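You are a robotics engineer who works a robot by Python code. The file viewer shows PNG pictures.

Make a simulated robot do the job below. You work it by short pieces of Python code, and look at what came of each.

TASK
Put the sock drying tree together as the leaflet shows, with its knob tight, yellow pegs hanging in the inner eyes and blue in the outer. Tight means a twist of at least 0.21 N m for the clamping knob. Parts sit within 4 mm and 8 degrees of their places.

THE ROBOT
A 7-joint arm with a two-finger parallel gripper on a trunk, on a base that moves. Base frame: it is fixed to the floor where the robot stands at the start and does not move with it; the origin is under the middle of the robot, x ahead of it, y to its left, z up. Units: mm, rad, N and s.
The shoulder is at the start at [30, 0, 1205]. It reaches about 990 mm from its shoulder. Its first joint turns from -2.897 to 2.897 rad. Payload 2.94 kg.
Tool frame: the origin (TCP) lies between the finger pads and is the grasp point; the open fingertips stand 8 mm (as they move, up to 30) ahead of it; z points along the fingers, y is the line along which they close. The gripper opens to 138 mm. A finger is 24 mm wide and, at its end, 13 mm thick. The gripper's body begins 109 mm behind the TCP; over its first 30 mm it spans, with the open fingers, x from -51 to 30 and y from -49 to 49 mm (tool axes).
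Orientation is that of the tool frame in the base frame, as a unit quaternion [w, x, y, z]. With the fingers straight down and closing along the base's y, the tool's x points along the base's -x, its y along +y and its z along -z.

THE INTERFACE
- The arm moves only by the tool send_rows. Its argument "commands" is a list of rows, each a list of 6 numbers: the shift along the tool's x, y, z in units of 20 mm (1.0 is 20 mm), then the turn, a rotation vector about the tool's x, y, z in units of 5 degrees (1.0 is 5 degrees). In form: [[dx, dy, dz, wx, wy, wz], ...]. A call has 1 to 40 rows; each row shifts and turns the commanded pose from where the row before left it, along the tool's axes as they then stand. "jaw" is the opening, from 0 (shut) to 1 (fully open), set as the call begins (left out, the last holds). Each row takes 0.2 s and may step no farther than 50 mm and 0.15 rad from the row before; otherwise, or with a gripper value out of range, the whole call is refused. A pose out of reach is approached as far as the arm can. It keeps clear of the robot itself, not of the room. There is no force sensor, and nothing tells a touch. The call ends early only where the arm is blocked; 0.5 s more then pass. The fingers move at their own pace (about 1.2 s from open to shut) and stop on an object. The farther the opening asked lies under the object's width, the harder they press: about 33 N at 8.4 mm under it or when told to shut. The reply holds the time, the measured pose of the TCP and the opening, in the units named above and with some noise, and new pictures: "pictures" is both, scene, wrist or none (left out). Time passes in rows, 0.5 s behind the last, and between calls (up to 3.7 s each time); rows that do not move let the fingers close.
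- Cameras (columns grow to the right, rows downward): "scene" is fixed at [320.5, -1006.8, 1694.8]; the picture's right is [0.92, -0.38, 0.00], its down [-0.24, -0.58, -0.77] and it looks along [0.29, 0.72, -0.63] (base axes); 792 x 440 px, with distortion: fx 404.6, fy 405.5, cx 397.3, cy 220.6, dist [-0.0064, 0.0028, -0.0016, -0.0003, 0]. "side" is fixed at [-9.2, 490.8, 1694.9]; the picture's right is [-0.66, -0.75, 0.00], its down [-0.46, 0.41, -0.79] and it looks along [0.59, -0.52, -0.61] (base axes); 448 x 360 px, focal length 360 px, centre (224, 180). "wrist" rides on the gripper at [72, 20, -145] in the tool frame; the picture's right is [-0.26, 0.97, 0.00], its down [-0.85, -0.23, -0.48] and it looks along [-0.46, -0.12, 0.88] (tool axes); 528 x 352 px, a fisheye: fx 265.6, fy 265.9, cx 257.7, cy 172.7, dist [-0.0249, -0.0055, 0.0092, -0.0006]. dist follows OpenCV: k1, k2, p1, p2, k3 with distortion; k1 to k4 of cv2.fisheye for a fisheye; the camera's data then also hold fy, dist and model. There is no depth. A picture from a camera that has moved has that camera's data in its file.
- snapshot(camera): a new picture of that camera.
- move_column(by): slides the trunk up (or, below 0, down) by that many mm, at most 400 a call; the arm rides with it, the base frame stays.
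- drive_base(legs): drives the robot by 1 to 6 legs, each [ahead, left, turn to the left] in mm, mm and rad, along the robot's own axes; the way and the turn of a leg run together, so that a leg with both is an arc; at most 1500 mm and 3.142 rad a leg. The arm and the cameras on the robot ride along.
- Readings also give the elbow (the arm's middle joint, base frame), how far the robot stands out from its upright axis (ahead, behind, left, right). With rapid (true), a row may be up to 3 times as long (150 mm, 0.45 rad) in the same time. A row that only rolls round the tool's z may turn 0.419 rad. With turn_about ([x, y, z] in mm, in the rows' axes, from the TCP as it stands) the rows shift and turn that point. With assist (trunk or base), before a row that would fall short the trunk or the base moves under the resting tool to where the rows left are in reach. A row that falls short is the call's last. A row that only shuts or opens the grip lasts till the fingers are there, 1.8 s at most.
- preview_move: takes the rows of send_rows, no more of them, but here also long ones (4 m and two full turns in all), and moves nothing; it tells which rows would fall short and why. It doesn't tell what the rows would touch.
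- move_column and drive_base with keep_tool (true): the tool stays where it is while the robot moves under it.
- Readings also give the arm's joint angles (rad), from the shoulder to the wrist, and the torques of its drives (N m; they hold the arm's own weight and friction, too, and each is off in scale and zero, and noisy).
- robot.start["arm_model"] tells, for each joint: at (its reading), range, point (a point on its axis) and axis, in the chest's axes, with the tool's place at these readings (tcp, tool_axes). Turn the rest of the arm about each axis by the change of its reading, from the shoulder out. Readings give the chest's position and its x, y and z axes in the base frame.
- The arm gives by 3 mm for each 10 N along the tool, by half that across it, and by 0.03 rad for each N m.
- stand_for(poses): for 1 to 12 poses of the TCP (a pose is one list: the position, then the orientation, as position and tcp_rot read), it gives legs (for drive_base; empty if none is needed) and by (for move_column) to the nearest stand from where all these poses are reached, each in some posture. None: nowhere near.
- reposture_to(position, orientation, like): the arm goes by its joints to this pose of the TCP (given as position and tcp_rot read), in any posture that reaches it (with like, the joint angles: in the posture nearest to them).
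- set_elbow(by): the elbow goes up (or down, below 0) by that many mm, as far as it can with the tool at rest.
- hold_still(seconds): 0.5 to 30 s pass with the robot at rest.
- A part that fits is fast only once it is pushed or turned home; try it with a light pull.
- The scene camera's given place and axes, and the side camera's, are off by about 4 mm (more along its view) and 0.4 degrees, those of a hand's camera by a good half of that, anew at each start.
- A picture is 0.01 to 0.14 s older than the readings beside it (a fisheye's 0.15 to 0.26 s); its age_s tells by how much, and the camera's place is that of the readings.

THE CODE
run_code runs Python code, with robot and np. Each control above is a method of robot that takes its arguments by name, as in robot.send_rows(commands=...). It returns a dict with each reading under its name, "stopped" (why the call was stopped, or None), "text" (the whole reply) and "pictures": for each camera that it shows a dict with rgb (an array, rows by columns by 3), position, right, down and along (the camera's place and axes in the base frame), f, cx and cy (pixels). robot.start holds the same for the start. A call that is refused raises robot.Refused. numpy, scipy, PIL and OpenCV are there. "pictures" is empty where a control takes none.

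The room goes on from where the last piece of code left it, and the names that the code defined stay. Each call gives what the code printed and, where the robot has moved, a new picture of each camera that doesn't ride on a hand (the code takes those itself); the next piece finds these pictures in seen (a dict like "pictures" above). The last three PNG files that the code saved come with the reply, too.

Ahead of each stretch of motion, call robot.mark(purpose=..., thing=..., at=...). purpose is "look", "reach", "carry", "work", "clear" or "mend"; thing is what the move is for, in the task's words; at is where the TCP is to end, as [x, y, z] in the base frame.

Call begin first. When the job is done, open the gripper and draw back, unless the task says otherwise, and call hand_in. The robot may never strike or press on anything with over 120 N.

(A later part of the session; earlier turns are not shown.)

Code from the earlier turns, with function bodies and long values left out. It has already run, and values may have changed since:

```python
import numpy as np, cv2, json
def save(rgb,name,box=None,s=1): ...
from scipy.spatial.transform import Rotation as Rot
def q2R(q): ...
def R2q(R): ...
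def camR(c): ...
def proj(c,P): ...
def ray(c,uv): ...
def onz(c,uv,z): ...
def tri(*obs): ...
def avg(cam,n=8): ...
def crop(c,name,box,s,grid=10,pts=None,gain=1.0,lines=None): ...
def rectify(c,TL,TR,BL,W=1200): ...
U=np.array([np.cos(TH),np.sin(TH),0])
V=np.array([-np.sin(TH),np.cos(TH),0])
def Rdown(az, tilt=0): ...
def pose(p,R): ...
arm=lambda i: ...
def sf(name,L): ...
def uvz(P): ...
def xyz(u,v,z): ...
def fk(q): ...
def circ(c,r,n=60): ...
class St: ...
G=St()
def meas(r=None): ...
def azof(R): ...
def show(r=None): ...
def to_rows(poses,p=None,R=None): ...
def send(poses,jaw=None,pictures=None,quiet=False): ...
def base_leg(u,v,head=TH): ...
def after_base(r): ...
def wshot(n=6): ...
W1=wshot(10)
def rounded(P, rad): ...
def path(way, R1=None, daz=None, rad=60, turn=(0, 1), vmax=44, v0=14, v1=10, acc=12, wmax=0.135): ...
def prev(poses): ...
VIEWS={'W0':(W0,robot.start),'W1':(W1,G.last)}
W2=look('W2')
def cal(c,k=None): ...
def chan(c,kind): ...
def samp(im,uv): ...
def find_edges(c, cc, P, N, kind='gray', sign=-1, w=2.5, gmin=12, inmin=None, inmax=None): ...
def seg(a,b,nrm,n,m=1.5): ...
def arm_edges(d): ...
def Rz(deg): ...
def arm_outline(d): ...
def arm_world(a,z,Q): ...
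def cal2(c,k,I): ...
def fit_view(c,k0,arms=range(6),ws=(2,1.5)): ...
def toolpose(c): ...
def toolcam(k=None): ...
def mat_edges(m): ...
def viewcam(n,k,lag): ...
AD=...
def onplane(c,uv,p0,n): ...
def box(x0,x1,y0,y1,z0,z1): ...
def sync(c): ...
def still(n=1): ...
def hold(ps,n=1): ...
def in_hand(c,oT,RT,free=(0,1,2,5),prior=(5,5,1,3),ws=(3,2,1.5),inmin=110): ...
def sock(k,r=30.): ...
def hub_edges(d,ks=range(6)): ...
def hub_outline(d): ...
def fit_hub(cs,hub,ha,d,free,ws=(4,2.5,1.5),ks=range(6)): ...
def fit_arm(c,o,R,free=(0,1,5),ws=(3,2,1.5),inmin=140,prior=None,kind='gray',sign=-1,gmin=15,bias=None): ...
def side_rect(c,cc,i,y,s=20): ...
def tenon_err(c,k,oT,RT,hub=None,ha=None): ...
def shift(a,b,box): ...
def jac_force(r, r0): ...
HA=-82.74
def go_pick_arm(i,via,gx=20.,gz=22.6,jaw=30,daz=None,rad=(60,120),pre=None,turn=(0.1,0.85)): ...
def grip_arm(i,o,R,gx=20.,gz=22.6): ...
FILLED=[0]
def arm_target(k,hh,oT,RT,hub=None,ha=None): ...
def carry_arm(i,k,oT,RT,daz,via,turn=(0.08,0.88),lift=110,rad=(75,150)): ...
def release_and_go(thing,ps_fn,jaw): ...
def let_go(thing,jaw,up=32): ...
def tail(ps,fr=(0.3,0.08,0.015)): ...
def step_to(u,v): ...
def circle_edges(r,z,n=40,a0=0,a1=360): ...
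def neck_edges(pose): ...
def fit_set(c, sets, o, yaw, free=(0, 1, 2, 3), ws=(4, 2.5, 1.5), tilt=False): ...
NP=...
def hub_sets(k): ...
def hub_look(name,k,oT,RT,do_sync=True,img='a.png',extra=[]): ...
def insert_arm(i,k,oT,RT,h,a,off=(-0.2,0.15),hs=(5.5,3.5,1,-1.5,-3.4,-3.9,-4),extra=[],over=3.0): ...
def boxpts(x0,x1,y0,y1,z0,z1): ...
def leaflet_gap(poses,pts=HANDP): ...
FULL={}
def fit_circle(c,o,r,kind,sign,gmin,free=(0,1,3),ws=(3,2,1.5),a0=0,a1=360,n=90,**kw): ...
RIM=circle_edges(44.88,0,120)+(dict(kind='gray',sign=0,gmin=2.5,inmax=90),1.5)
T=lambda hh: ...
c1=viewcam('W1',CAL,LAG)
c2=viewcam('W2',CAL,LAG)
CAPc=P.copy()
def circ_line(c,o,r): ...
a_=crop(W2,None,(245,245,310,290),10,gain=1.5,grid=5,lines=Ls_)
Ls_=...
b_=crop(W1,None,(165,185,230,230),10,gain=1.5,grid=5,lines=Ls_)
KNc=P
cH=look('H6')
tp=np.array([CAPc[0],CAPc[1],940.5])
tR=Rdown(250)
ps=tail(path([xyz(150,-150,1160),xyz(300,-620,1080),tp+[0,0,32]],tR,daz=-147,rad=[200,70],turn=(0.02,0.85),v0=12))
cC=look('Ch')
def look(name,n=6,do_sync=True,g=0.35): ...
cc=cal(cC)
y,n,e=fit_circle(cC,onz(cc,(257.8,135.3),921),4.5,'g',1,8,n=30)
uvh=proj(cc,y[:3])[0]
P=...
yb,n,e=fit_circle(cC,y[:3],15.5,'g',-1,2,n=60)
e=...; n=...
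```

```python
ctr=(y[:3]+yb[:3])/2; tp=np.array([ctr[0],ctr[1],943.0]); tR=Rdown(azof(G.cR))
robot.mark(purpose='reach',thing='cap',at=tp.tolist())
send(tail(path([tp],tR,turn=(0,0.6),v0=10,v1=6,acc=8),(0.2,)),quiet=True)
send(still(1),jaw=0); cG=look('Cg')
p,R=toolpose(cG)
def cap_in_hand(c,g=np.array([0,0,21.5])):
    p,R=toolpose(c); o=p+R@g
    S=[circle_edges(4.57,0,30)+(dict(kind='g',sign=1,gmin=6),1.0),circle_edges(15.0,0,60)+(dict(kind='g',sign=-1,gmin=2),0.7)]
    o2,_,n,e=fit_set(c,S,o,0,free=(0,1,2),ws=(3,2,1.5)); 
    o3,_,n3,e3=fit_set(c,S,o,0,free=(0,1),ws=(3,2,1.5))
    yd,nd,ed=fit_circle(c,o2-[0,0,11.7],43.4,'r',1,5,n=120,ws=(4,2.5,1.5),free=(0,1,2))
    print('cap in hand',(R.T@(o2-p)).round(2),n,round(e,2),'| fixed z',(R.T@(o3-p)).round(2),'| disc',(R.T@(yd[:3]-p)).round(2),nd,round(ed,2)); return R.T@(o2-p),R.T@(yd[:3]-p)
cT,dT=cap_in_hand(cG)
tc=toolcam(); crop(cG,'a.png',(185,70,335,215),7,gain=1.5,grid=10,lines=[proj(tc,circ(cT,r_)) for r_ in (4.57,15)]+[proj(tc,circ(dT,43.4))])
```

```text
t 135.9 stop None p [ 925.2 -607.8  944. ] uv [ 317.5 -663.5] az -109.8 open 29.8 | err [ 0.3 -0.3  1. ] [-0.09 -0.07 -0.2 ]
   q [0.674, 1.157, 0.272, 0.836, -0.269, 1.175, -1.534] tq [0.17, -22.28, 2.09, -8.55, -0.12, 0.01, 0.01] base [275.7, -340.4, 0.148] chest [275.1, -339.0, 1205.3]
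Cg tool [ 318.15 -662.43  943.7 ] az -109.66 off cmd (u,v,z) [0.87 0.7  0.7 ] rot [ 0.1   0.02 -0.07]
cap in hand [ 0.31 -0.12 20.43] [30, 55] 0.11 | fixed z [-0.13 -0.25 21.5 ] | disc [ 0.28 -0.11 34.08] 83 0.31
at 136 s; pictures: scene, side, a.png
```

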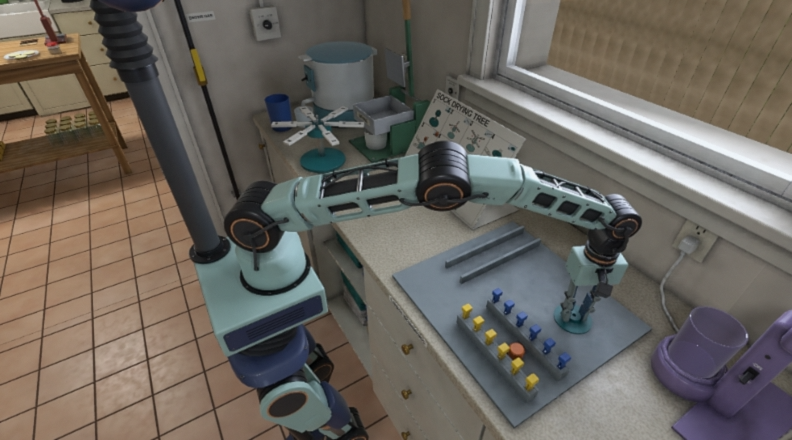

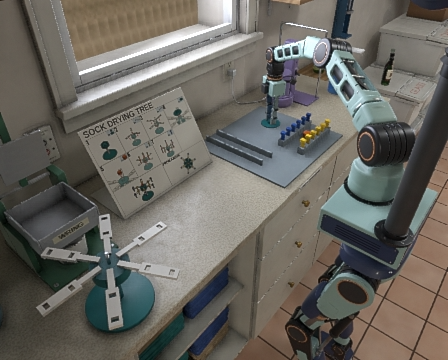

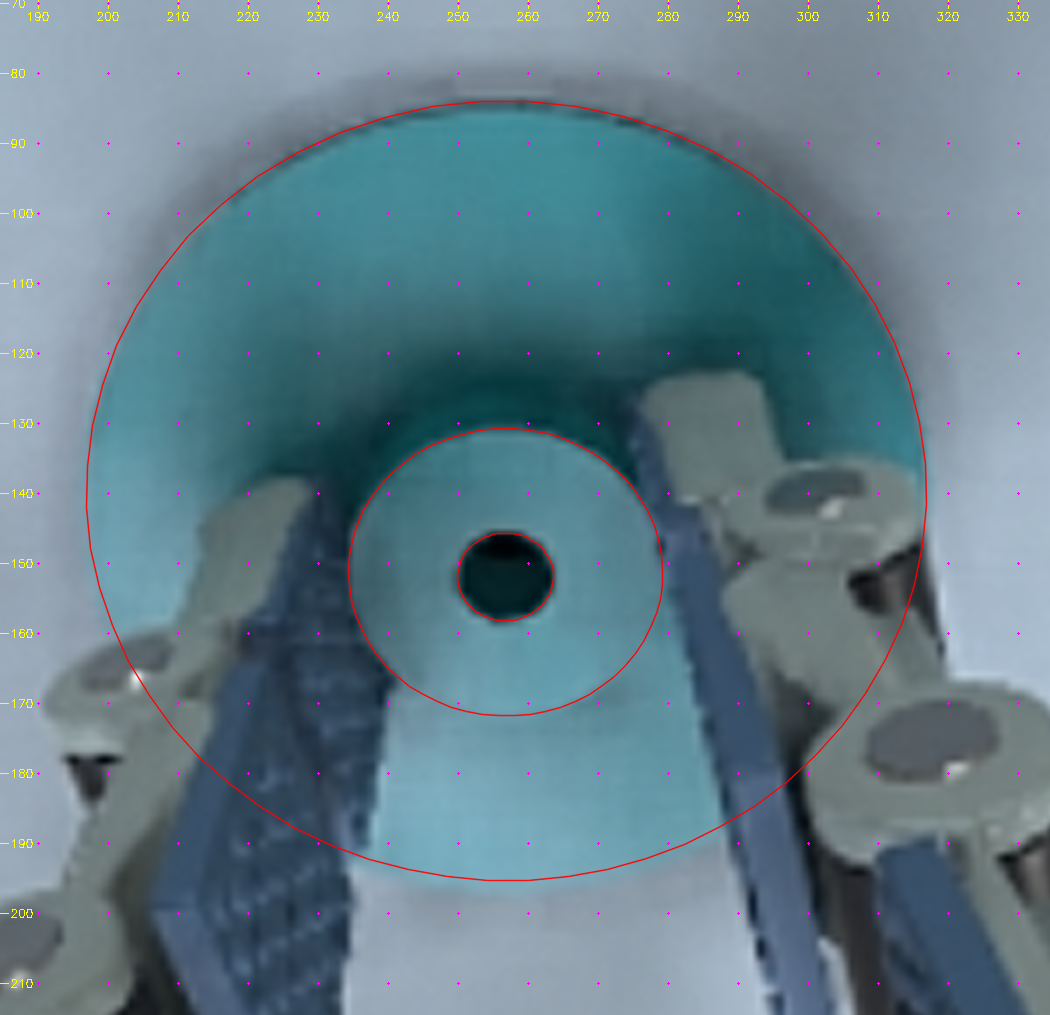

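```python
cT=np.array([0.1,-0.17,21.0]); CAPH=18.; STUD=35.
def step_to(u,v):
    h0=G.last['robot x, y, heading'][2]; p0,R0=G.cp.copy(),G.cR.copy()
    r=robot.drive_base(legs=[base_leg(u,v)]); G.last=r; assert not r['stopped'], r['text']
    p,R=meas(r); c=robot.snapshot(camera='wrist')['pictures']['wrist']; p2,R2=toolpose(c)
    G.cp=(p+p2)/2; Rm=Rot.from_matrix([R,R2]).mean().as_matrix(); Rb=Rz(np.degrees(r['robot x, y, heading'][2]-h0))@R0
    w=Rot.from_matrix(Rm@Rb.T).as_rotvec(); G.cR=Rot.from_rotvec(w*[0.6,0.6,0.8]).as_matrix()@Rb
    print('base at',uvz(np.r_[r['robot x, y, heading'][:2],0]).round(1),'turn',np.degrees(w).round(2))
HUB=np.array([558.7,339.3,1049.8])
tR=Rdown(-30); tp=HUB+[0,0,STUD+9+CAPH]-tR@cT
robot.mark(purpose='carry',thing='cap',at=(HUB+[0,0,7+CAPH]-tR@cT).tolist())
send(path([G.cp+[0,0,45],xyz(270,-620,1035)],rad=30,v0=8,v1=16),quiet=True)
step_to(-288,-185)
ps=tail(path([xyz(150,-100,1160),tp+[0,0,30],tp],tR,daz=80,rad=[200,26],turn=(0,0.85),v0=14,v1=6)); print(len(ps),leaflet_gap(ps)); prev(ps)
send(ps); cS=look('Cs')
cap_in_hand(cS)
crop(cS,'a.png',(0,0,528,352),2.4,grid=20)
```

```text
base at [-288.8 -181.7    0. ] turn [ 0.05 -0.09 -0.43]
26 143.0
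preview: every row is in reach
t 144.7 stop None p [ 559.7  340.3 1132.3] uv [ 99.6 329. ] az -30.0 open 29.8 | err [ 1.2  1.1 -0.5] [-0.05  0.25 -0.02]
   q [-0.607, 0.869, 0.757, 1.009, -0.553, 1.445, -1.23] tq [0.06, -19.48, 4.29, -7.94, -0.19, 0.05, -0.02] base [252.9, -223.0, 0.159] chest [254.8, -223.9, 1205.7]
Cs tool [  99.97  330.47 1133.81] az -30.04 off cmd (u,v,z) [1.68 2.36 1.01] rot [-0.02  0.14 -0.04]
cap in hand [-0.   -0.18 20.88] [29, 39] 0.15 | fixed z [-0.3  -0.26 21.5 ] | disc [-0.51 -0.3  33.13] 90 0.21
at 145 s; pictures: scene, side, a.png
```

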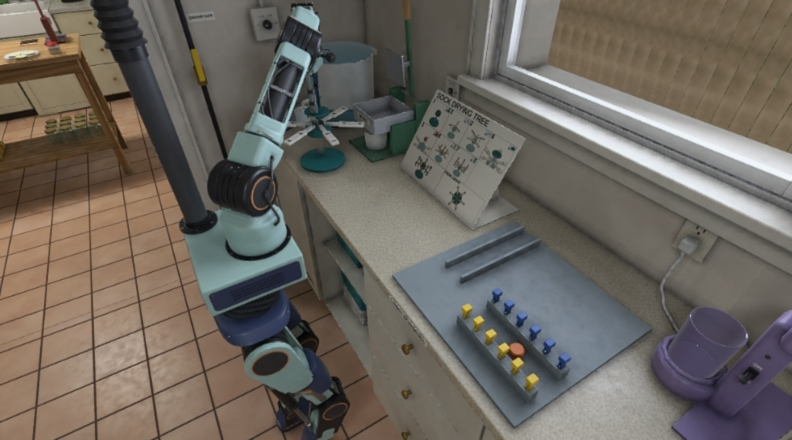

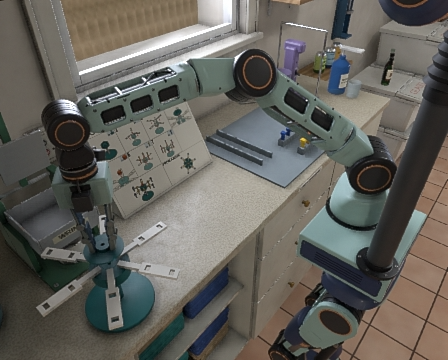

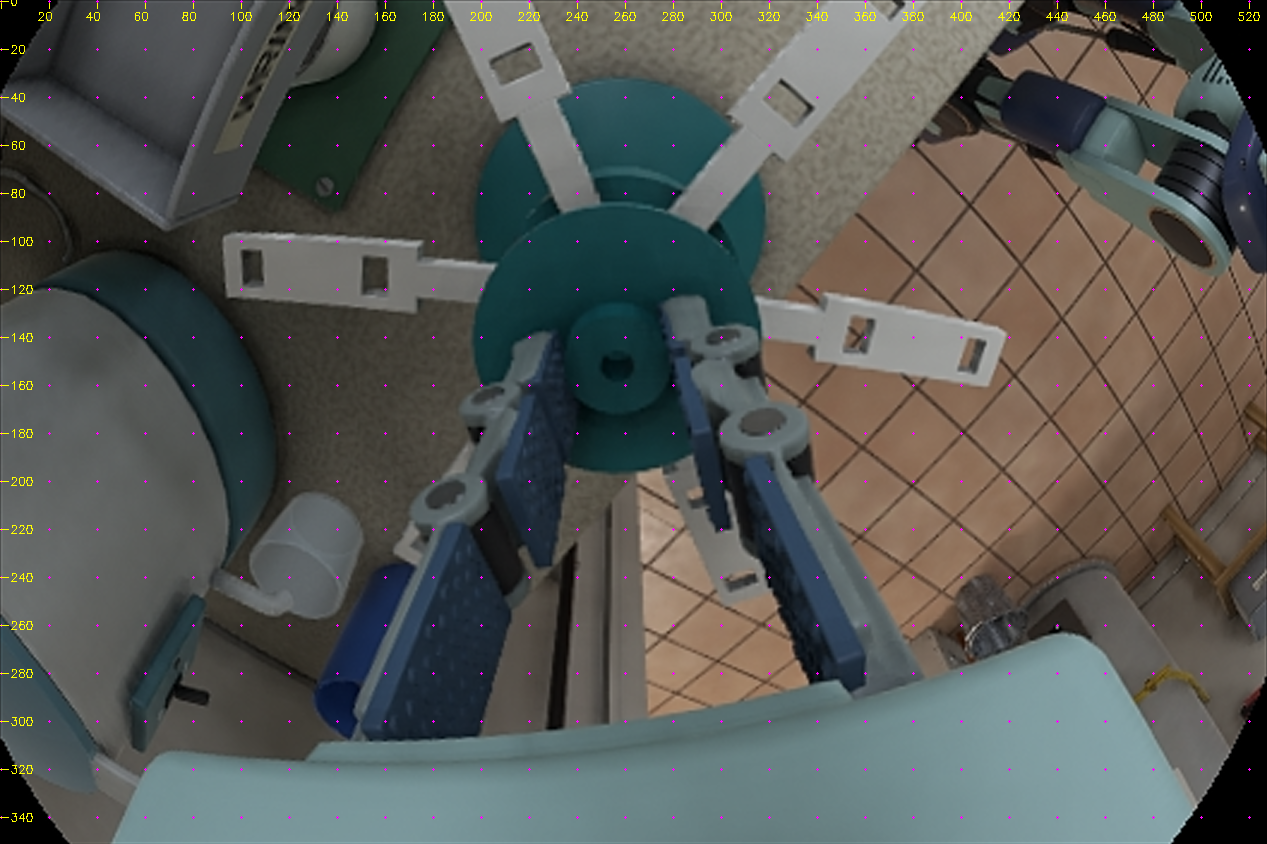

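```python
cH6=VIEWS['H6'][0]
h,a,n,e=fit_set(cH6,hub_sets(5)+[RIM],HUB,HA); print(h.round(2),a,n,e)
for j in (4,5,0):
    Rj=Rz(a+60*j)
    o2,R2,x,n,e=fit_arm(cH6,h+Rj@[22.5,0,7.6],Rj@Rot.from_euler('y',1.2,degrees=True).as_matrix(),free=(0,1,4,5),inmin=70,kind='b',gmin=6,prior=(2,2,1,2)); print(j,x.round(2),n,round(e,2))
    if j in (4,5): FULL[j]=(Rz(a).T@(o2-h),Rz(a).T@R2)
def full_sets(js,kind='b',gmin=6,inmin=70):
    P,N=arm_edges(AD); return [(FULL[j][0]+P@FULL[j][1].T,N@FULL[j][1].T,dict(kind=kind,gmin=gmin,inmin=inmin),1.0) for j in js]
cc=cal(cS); p,R=toolpose(cS)
def cap_err(c,h): p,R=toolpose(c); return (R.T@(p+R@(cT+[0,0,CAPH])-h)).round(2)
for js in ((0,1,2,5),(0,1,2,4,5),(0,1),(2,5)):
    h,a,n,e=fit_set(cS,full_sets(js),HUB,HA); print(js,h.round(2),round(a,2),n,round(e,2),'cap-hub (tool axes)',cap_err(cS,h))
h,a,n,e=fit_set(cS,full_sets((0,1,2,5)),HUB,HA)
y,n,e=fit_circle(cS,h,44.88,'gray',0,2.5,free=(0,1),a0=-110,a1=20,inmax=95); print('rim',(R.T@(y[:3]-h)).round(2),n,e)
crop(cS,'a.png',(80,0,430,200),3.6,gain=1.3,lines=[proj(cc,h+(FULL[j][0]+q@FULL[j][1].T)@Rz(a).T) for j in range(6) for q in arm_outline(AD)]+[proj(cc,circ(h,44.88))])
D6=avg('side',8); crop(D6,'b.png',(65,210,150,290),11,gain=1.3,grid=5)
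```

```text
[ 560.66  339.27 1051.84] -82.68552764968103 [39, 0, 39, 19, 0, 45] 0.18759590235209875
4 [-0.13  0.21  0.21  0.03] 145 0.24
5 [ 0.    0.45  0.26 -0.16] 161 0.18
0 [ 0.27 -0.25  0.2   0.16] 161 0.16
(0, 1, 2, 5) [ 559.21  340.51 1051.39] -82.68 [102, 82, 93, 95] 0.24 cap-hub (tool axes) [ -0.16  -1.46 -43.42]
(0, 1, 2, 4, 5) [ 559.2   340.52 1051.33] -82.68 [102, 82, 92, 48, 95] 0.25 cap-hub (tool axes) [ -0.15  -1.46 -43.48]
(0, 1) [ 559.12  340.63 1051.79] -82.78 [94, 81] 0.24 cap-hub (tool axes) [-2.000e-02 -1.410e+00 -4.302e+01]
(2, 5) [ 560.01  339.82 1051.42] -83.05 [96, 111] 0.25 cap-hub (tool axes) [ -1.2   -1.66 -43.39]
rim [-0.03  0.07  0.  ] 58 0.13541231625916933
at 145 s; pictures: a.png, b.png
```

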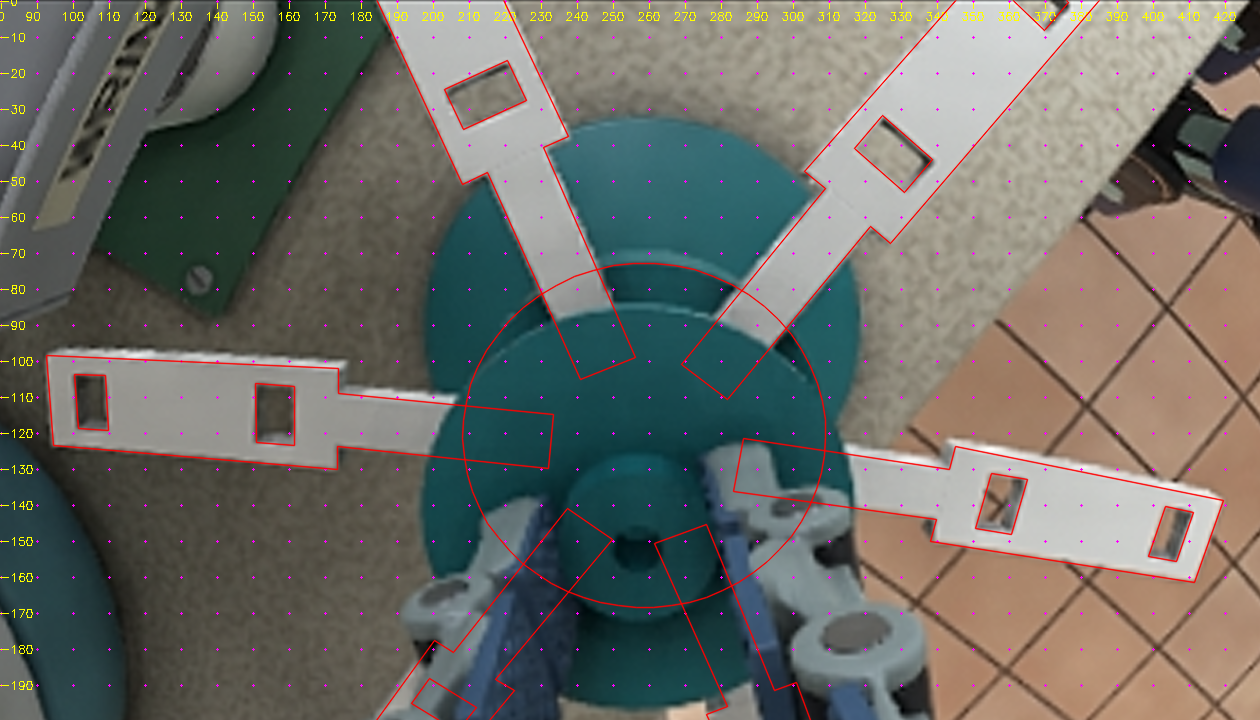

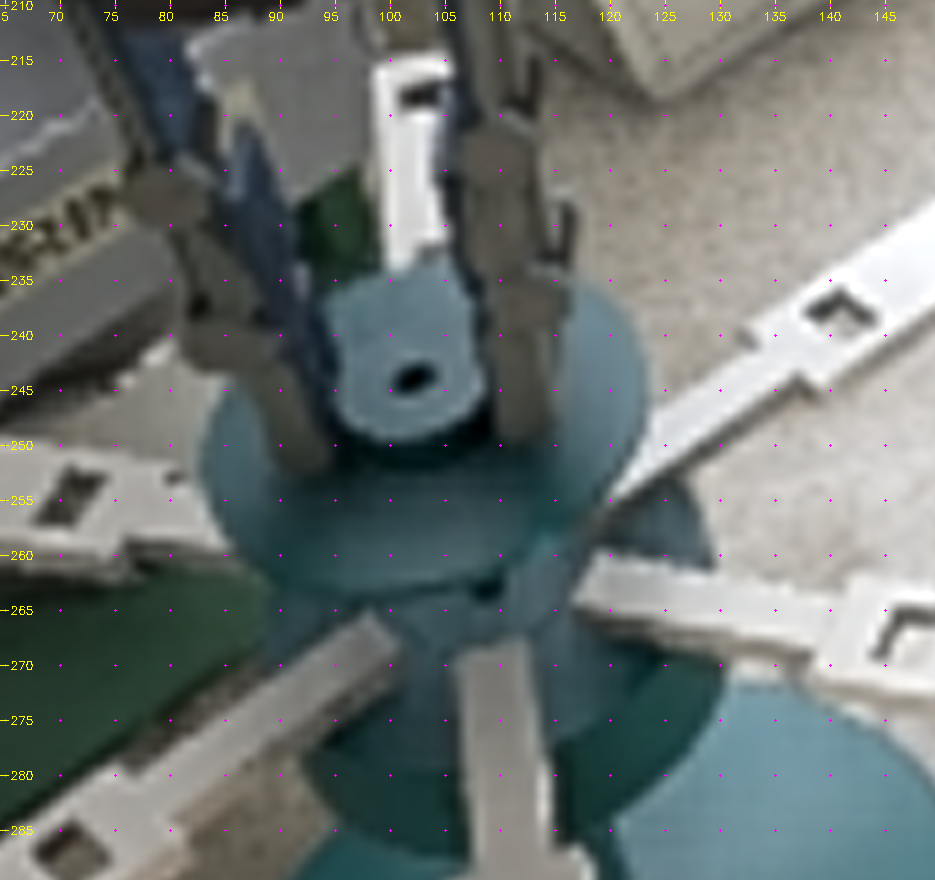

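```python
cT=np.array([-0.05,-0.2,20.9])
p,R=toolpose(cS); bot=p+R@(cT+[0,0,CAPH]); d=h-bot; r0=G.last; p0=G.cp.copy(); print(d.round(2))
robot.mark(purpose='work',thing='cap onto the stud',at=(p0+d+[0,0,7]).tolist())
send([(p0+d+[0,0,z],G.cR) for z in (41,38.5,35.5,32.5,30,28.5,28.1,28)]); print('force',jac_force(G.last,r0))
cM=look('Cm',do_sync=False)
h2,a2,n,e=fit_set(cM,full_sets((0,1,2,5)),HUB,HA); print(h2.round(2),cap_err(cM,h2)); cap_in_hand(cM)
crop(cM,'a.png',(185,60,335,215),6,gain=1.7,grid=10)
D6=avg('side',8); crop(D6,'b.png',(65,210,150,290),11,gain=1.3,grid=5)
```

```text
[ -0.59  -1.46 -43.52]
t 146.5 stop None p [ 559.5  338.4 1117.7] uv [ 99.1 327.2] az -30.0 open 29.8 | err [ 0.3 -1.9 -0.6] [-0.07  0.09 -0.  ]
   q [-0.599, 0.874, 0.752, 1.047, -0.557, 1.407, -1.222] tq [0.27, -19.44, 4.29, -7.56, -0.18, -0.17, -0.03] base [252.9, -223.0, 0.159] chest [254.8, -223.9, 1205.7]
force [-0.   0.2  0.2]
Cm tool [ 100.88  329.14 1116.71] az -30.08 off cmd (u,v,z) [ 1.71  0.03 -1.59] rot [-0.06  0.03 -0.07]
[ 560.86  339.96 1049.91] [ -0.36  -0.7  -27.9 ]
cap in hand [ 0.23 -0.13 20.46] [30, 39] 0.12 | fixed z [-0.27 -0.26 21.5 ] | disc [-0.53 -0.29 33.24] 88 0.25
at 147 s; pictures: scene, side, a.png, b.png
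```

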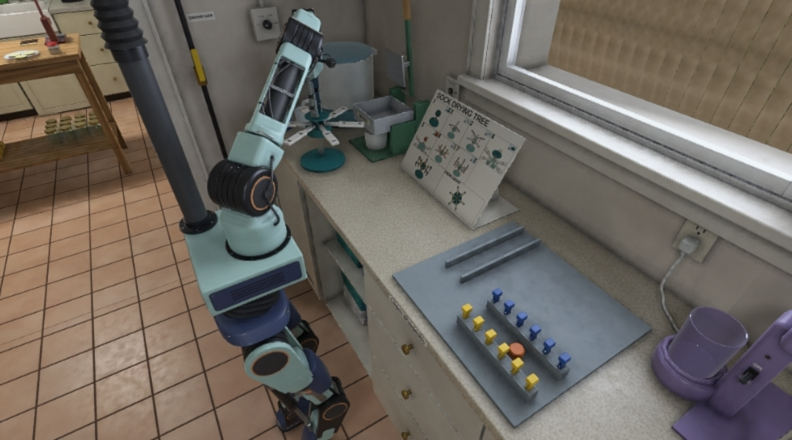

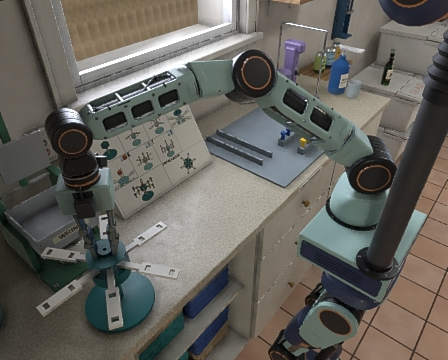

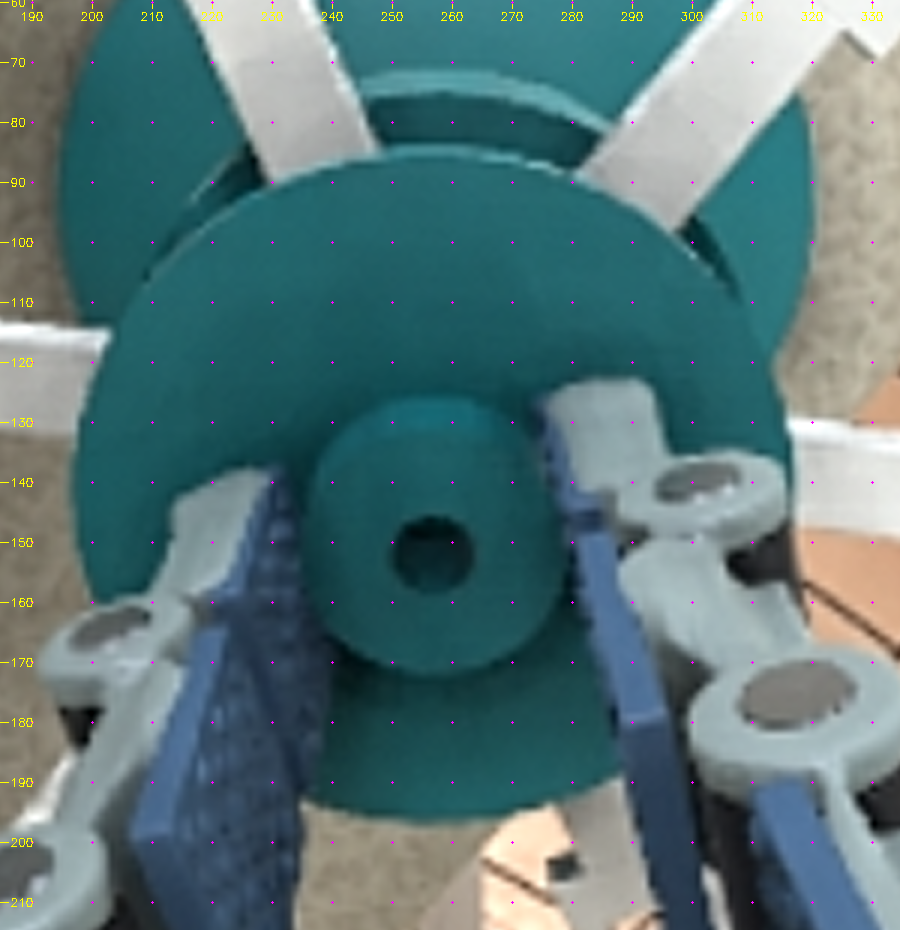

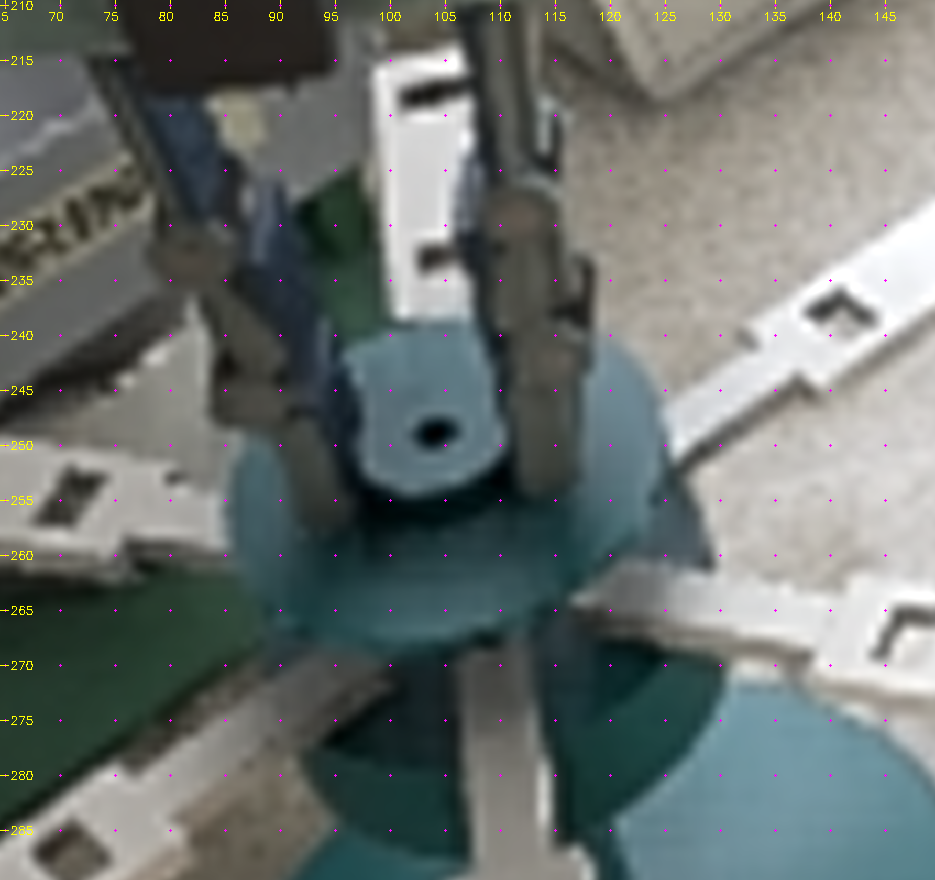

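```python
p0=G.cp.copy(); d=G.cR@[0.25,0.45,0]+[0,0,-26.5]
send([(p0+d*f,G.cR) for f in (0.18,0.42,0.65,0.82,0.94,0.99,1)]); print('force',jac_force(G.last,r0))
cP=look('Cp',do_sync=False)
h2,a2,n,e=fit_set(cP,full_sets((0,1,2,5)),HUB,HA); print(h2.round(2),cap_err(cP,h2),n,e); cap_in_hand(cP)
crop(cP,'a.png',(185,60,335,215),6,gain=1.7,grid=10)
D7=avg('side',8); crop(D7,'b.png',(65,210,150,290),11,gain=1.3,grid=5)
```

```text
t 148.2 stop None p [ 558.9  337.7 1092.4] uv [ 98.4 326.6] az -30.0 open 29.8 | err [-0.3 -2.1  0.6] [ 0.12 -0.08 -0.  ]
   q [-0.592, 0.888, 0.742, 1.098, -0.565, 1.346, -1.208] tq [0.22, -16.62, 3.38, -6.41, -0.22, 0.19, -0.02] base [252.9, -223.0, 0.159] chest [254.5, -224.4, 1205.8]
force [-0.   0.5  4.8]
Cp tool [  97.47  327.2  1092.19] az -30.04 off cmd (u,v,z) [-1.61 -1.41  0.4 ] rot [ 0.02  0.04 -0.02]
[ 557.87  338.6  1050.31] [ 0.09  0.2  -2.99] [78, 71, 110, 113] 0.32566346587208017
cap in hand [ 2.41  0.38 16.54] [13, 37] 0.24 | fixed z [-0.03 -0.06 21.5 ] | disc [-0.51 -0.3  33.15] 84 0.26
at 148 s; pictures: scene, side, a.png, b.png
```

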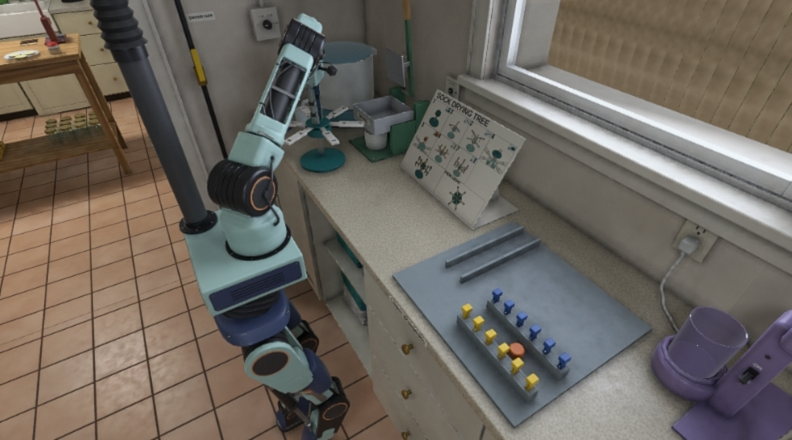

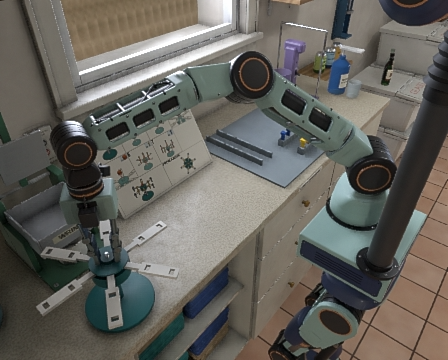

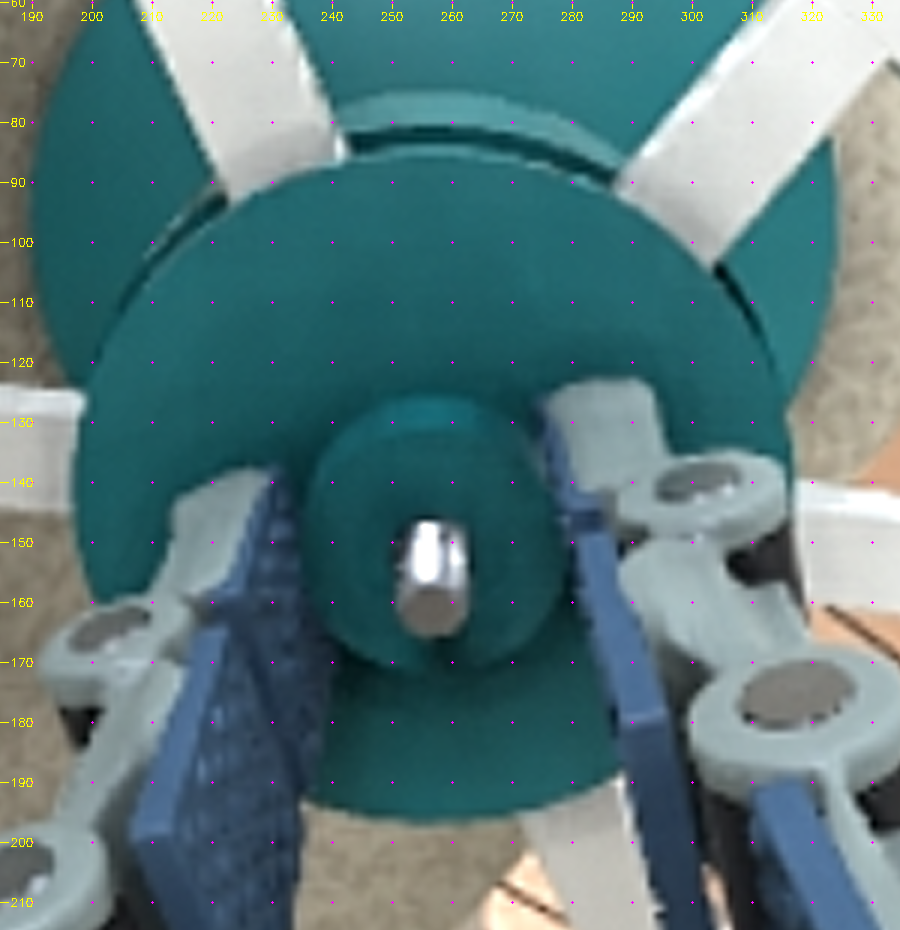

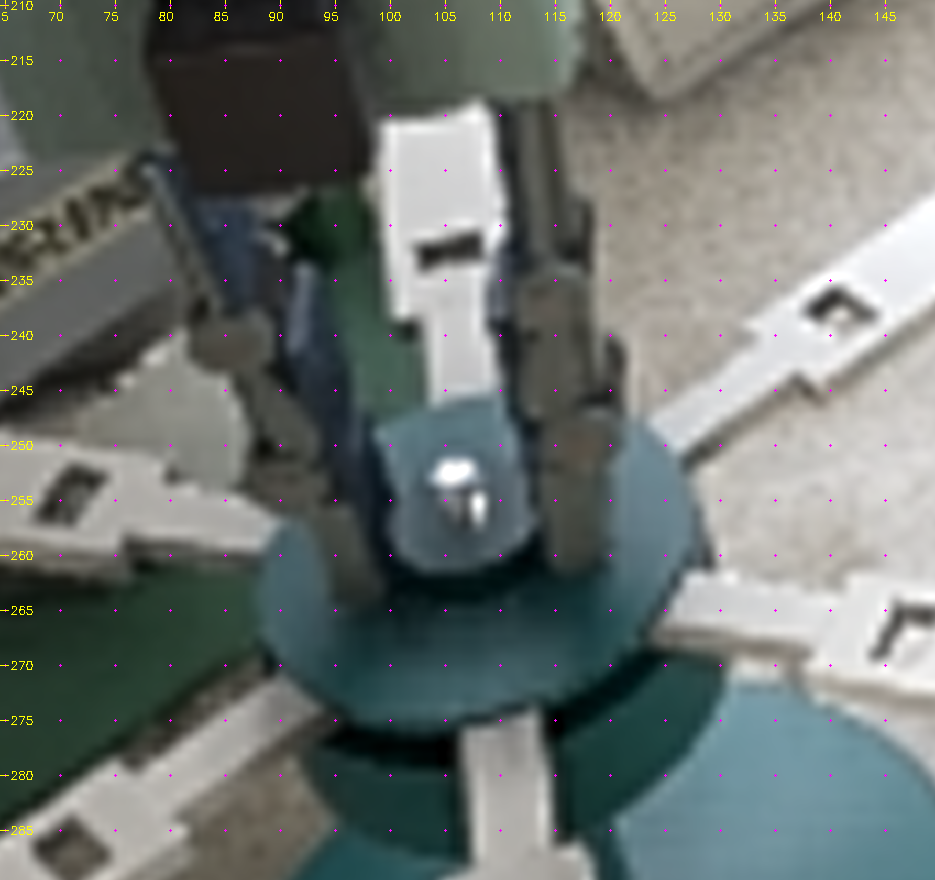

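```python
tc=toolcam(); dd=ray(tc,(256.8,161.3))[0]; t=(-0.05-tc['position'][0])/dd[0]; print('stud top in tool',(tc['position']+t*dd).round(2))
robot.mark(purpose='clear',thing='cap',at=(G.cp+[0,0,55]).tolist())
send(still(1)+tail(path([G.cp+[0,0,55]],v0=10,v1=14),(0.2,)),jaw=46,quiet=True); cH7=look('H7')
tp=np.array([KNc[0],KNc[1],940.]); tR=Rdown(188.7)
robot.mark(purpose='reach',thing='knob',at=tp.tolist())
ps=tail(path([xyz(120,-200,1160),tp+[0,0,150],tp+[0,0,38]],tR,daz=-141,rad=[200,65],turn=(0.02,0.82),v0=12)); print(len(ps),leaflet_gap(ps)); prev(ps)
send(ps); cK=look('Kh')
crop(cK,'a.png',(0,0,528,352),2.4,grid=20)
crop(cH7,'b.png',(80,0,440,240),3.3,grid=20,gain=1.2)
```

```text
stud top in tool [-0.05 -0.13  6.99]
H7 tool [  99.56  328.15 1145.08] az -30.01 off cmd (u,v,z) [ 0.48 -0.45 -1.71] rot [0.13 0.02 0.  ]
31 250.0
preview: every row is in reach
t 156.0 stop None p [ 743.7 -638.9  978.8] uv [ 133.4 -666.7] az -171.5 open 45.8 | err [-3.8 -0.7  0.8] [ 0.13 -0.22 -0.21]
   q [0.918, 0.909, 0.042, 1.199, -0.035, 1.033, -0.867] tq [0.39, -21.1, 0.74, -7.77, -0.1, -0.14, -0.06] base [252.9, -223.0, 0.159] chest [254.7, -223.9, 1205.8]
Kh tool [ 133.09 -667.94  978.98] az -171.54 off cmd (u,v,z) [-4.13 -1.35  0.98] rot [ 0.13 -0.   -0.24]
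at 156 s; pictures: scene, side, a.png, b.png
```

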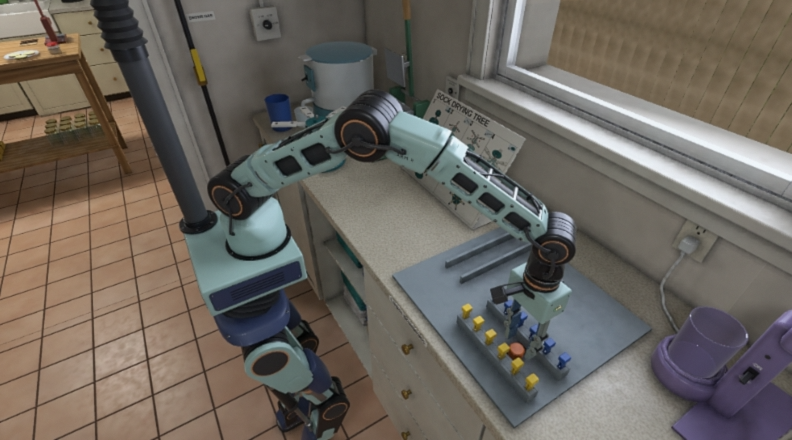

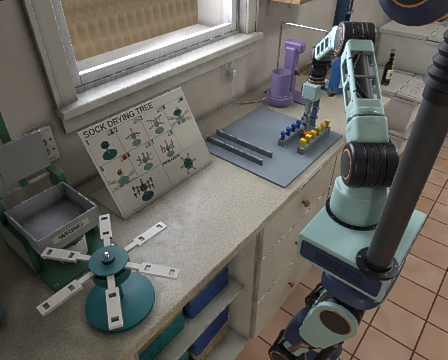

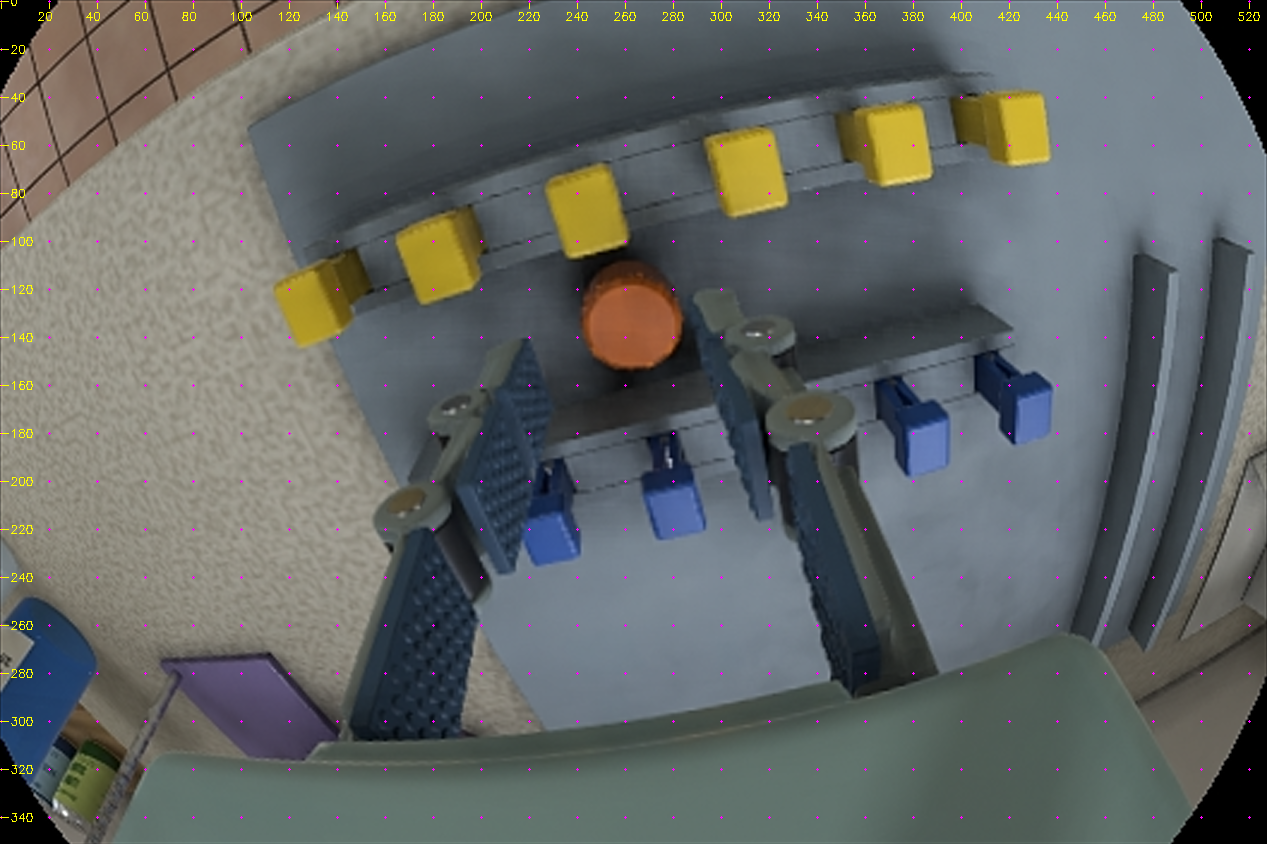

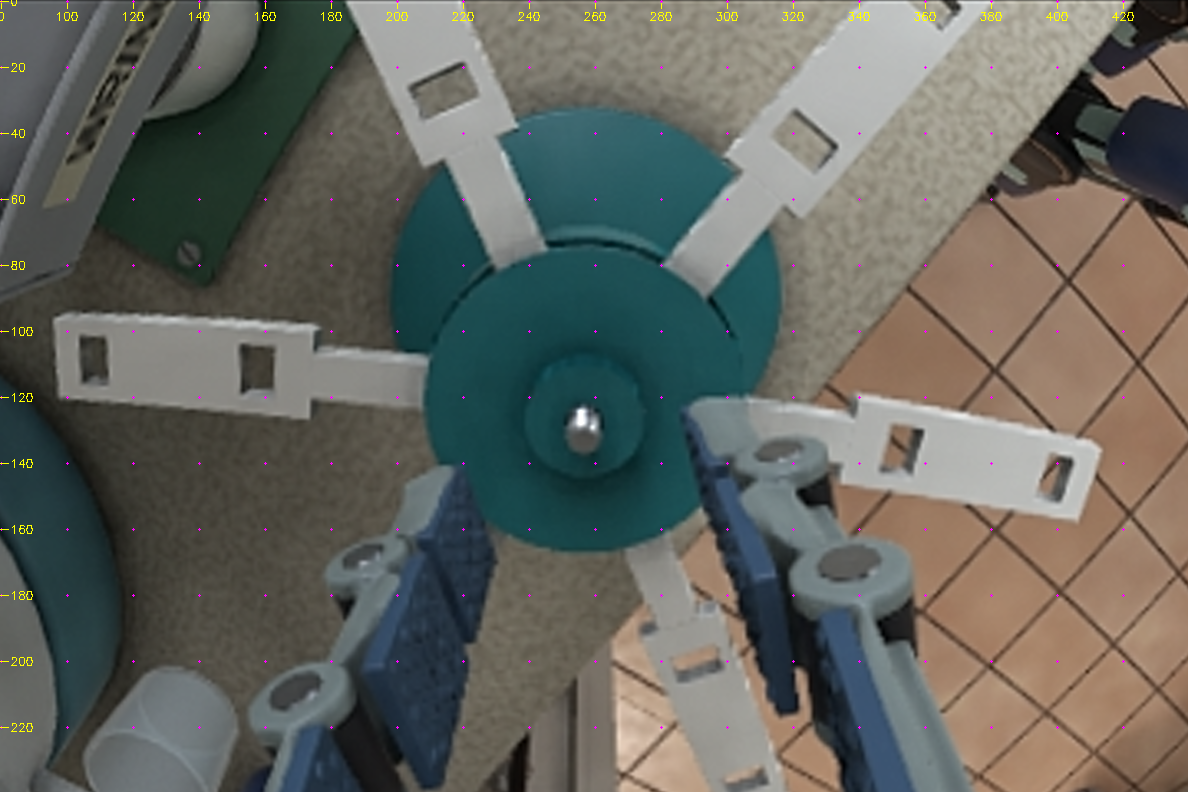

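```python
cc=cal(cK)
y,n,e=fit_circle(cK,onz(cc,(262.7,134),924),16,'r',-1,6,n=60,ws=(4,2.5,1.5)); print('knob',uvz(y[:3]).round(2),y[3].round(2),n,e)
uvk=proj(cc,y[:3])[0]
for obs in ([(c1,np.array([157.7,144])),(cc,uvk)],[(c2,np.array([189,244.5])),(cc,uvk)]):
    P,e=tri(*obs); print(uvz(P).round(1),e)
crop(cK,'a.png',(230,95,300,165),13,gain=1.4,grid=5,lines=[proj(cc,circ(y[:3],y[3])),proj(cc,circ(y[:3]-[0,0,20],y[3]))])
crop(cK,'b.png',(345,25,450,210),6,gain=1.3,grid=10)
crop(cK,'c.png',(205,165,305,245),10,gain=1.6,grid=5)
```

```text
knob [ 134.65 -663.45  924.  ] 16.27 53 0.21713771037748936
[ 133.7 -663.2  928.6] [[-0.03, -0.35], [0.07, 0.94]]
[ 136.2 -663.9  926.3] [[-0.9, -0.92], [0.03, 2.9]]
at 156 s; pictures: a.png, b.png, c.png
```

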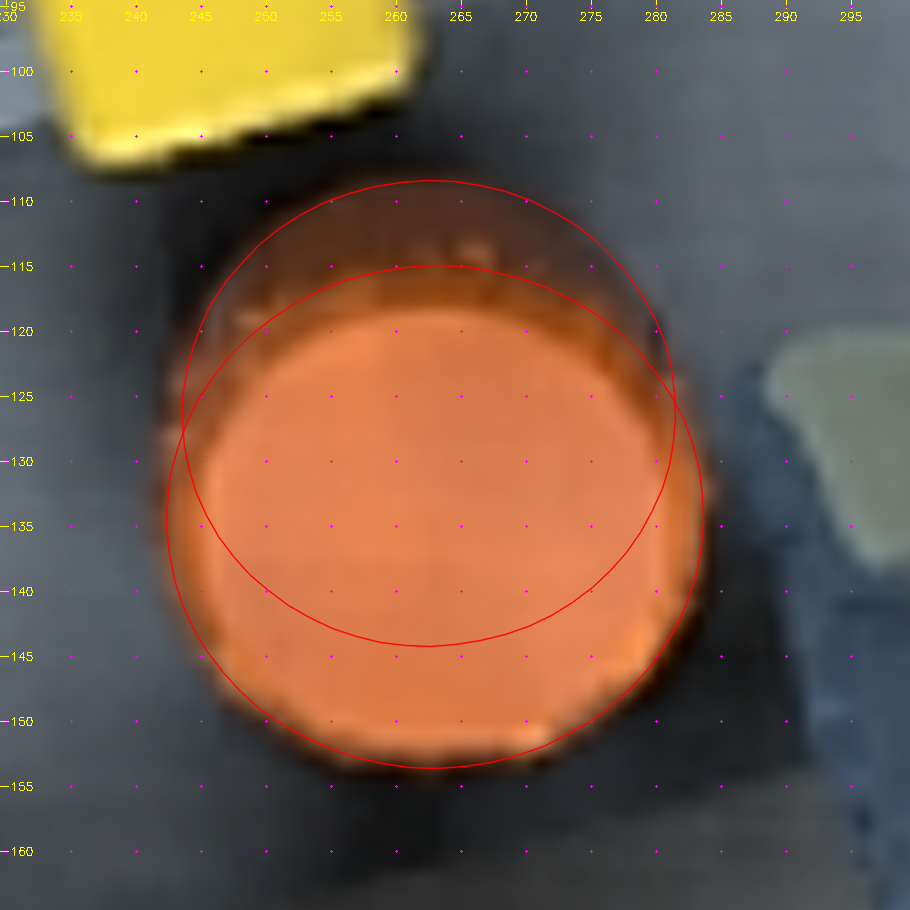

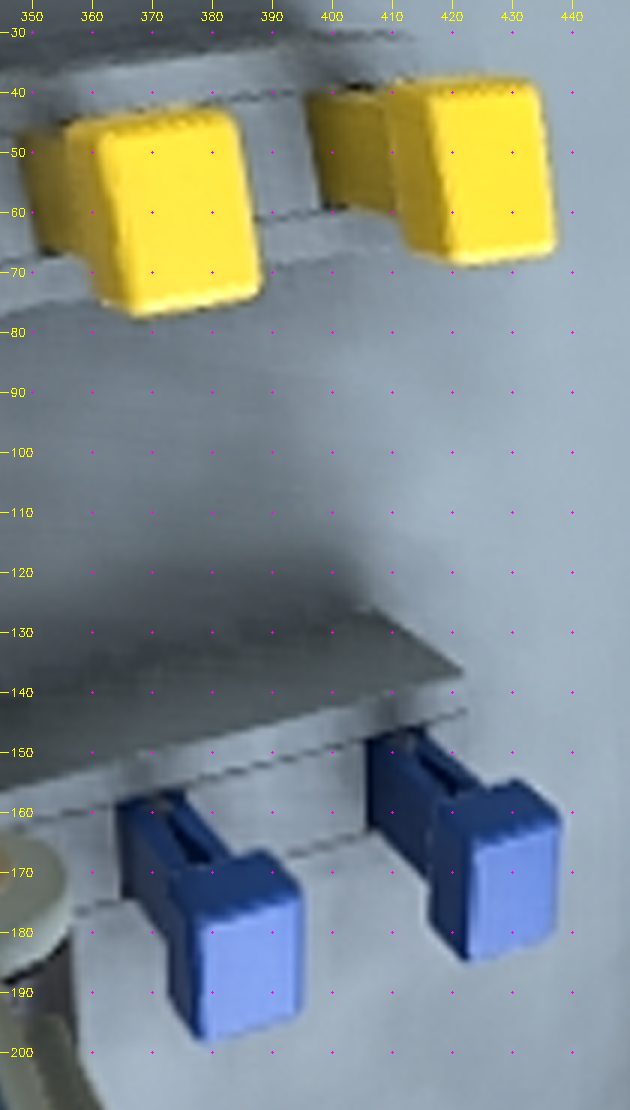

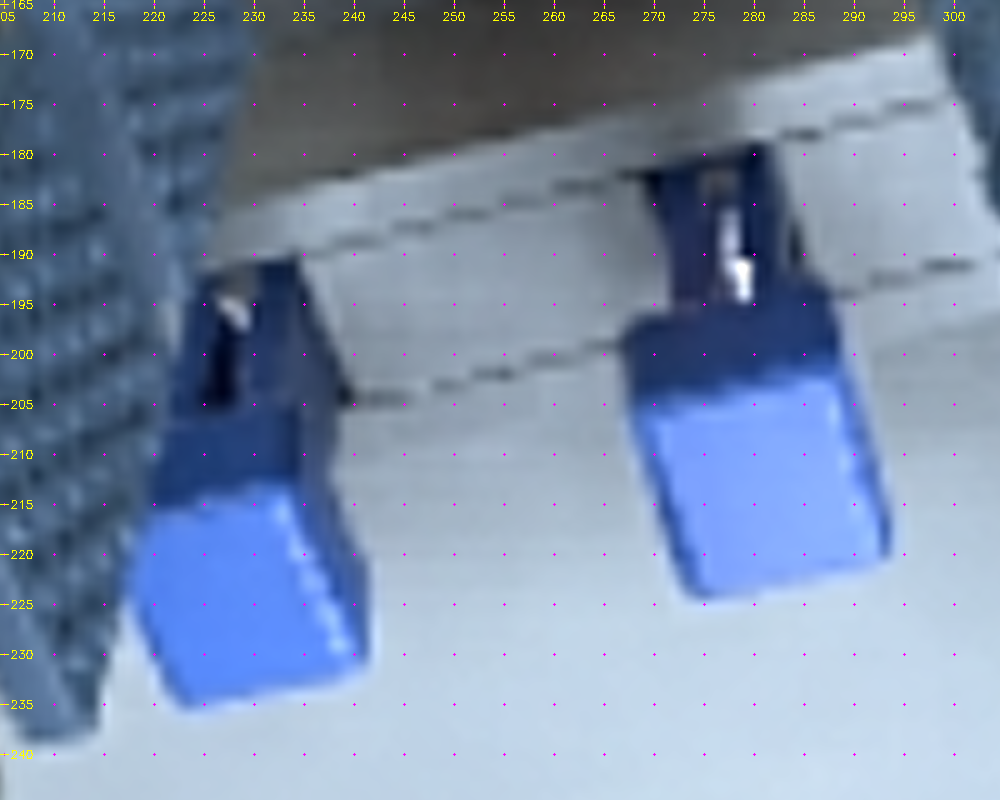

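```python
yt,n,e=fit_circle(cK,onz(cc,(262.6,135.2),926),13.8,'g',-1,3,n=60,ws=(1.5,1.2)); print('top',uvz(yt[:3]).round(2),yt[3].round(2),n,e)
ctr=(yt[:3]+y[:3])/2; tp=np.array([ctr[0],ctr[1],941.]); tR=Rdown(azof(G.cR))
robot.mark(purpose='reach',thing='knob',at=tp.tolist())
send(tail(path([tp],tR,turn=(0,0.6),v0=10,v1=6,acc=8),(0.2,)),quiet=True)
send(still(1),jaw=0); cG=look('Kg')
p,R=toolpose(cG)
for z in (13,15,17):
    yt2,n,e=fit_circle(cG,p+R@[0,0,z],yt[3],'g',-1,3,n=60,ws=(2,1.5,1.2)); print(z,(R.T@(yt2[:3]-p)).round(2),yt2[3].round(2),n,round(e,2))
crop(cG,'a.png',(215,110,305,195),11,gain=1.5,grid=5,lines=[proj(cal(cG),circ(yt2[:3],yt2[3]))])
```

```text
top [ 134.68 -663.64  926.  ] 14.23 45 0.14977978211966186
t 157.9 stop None p [ 744.6 -635.9  941. ] uv [ 134.7 -663.9] az -171.5 open 32.0 | err [ 0.1 -0.4  0. ] [ 0.13 -0.22 -0.12]
   q [0.911, 0.96, 0.04, 1.22, -0.037, 0.963, -0.86] tq [0.29, -20.87, 0.86, -7.7, -0.13, -0.04, 0.02] base [252.9, -223.0, 0.159] chest [254.8, -224.0, 1205.8]
Kg tool [ 136.69 -663.53  940.62] az -171.58 off cmd (u,v,z) [ 2.03  0.01 -0.38] rot [ 0.27  0.03 -0.2 ]
13 [-0.77 -0.48 13.  ] 14.37 57 0.2
15 [-1.64 -0.74 15.  ] 14.53 53 0.18
17 [ 0.45 -0.27 17.  ] 14.49 31 0.38
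at 158 s; pictures: scene, side, a.png
```

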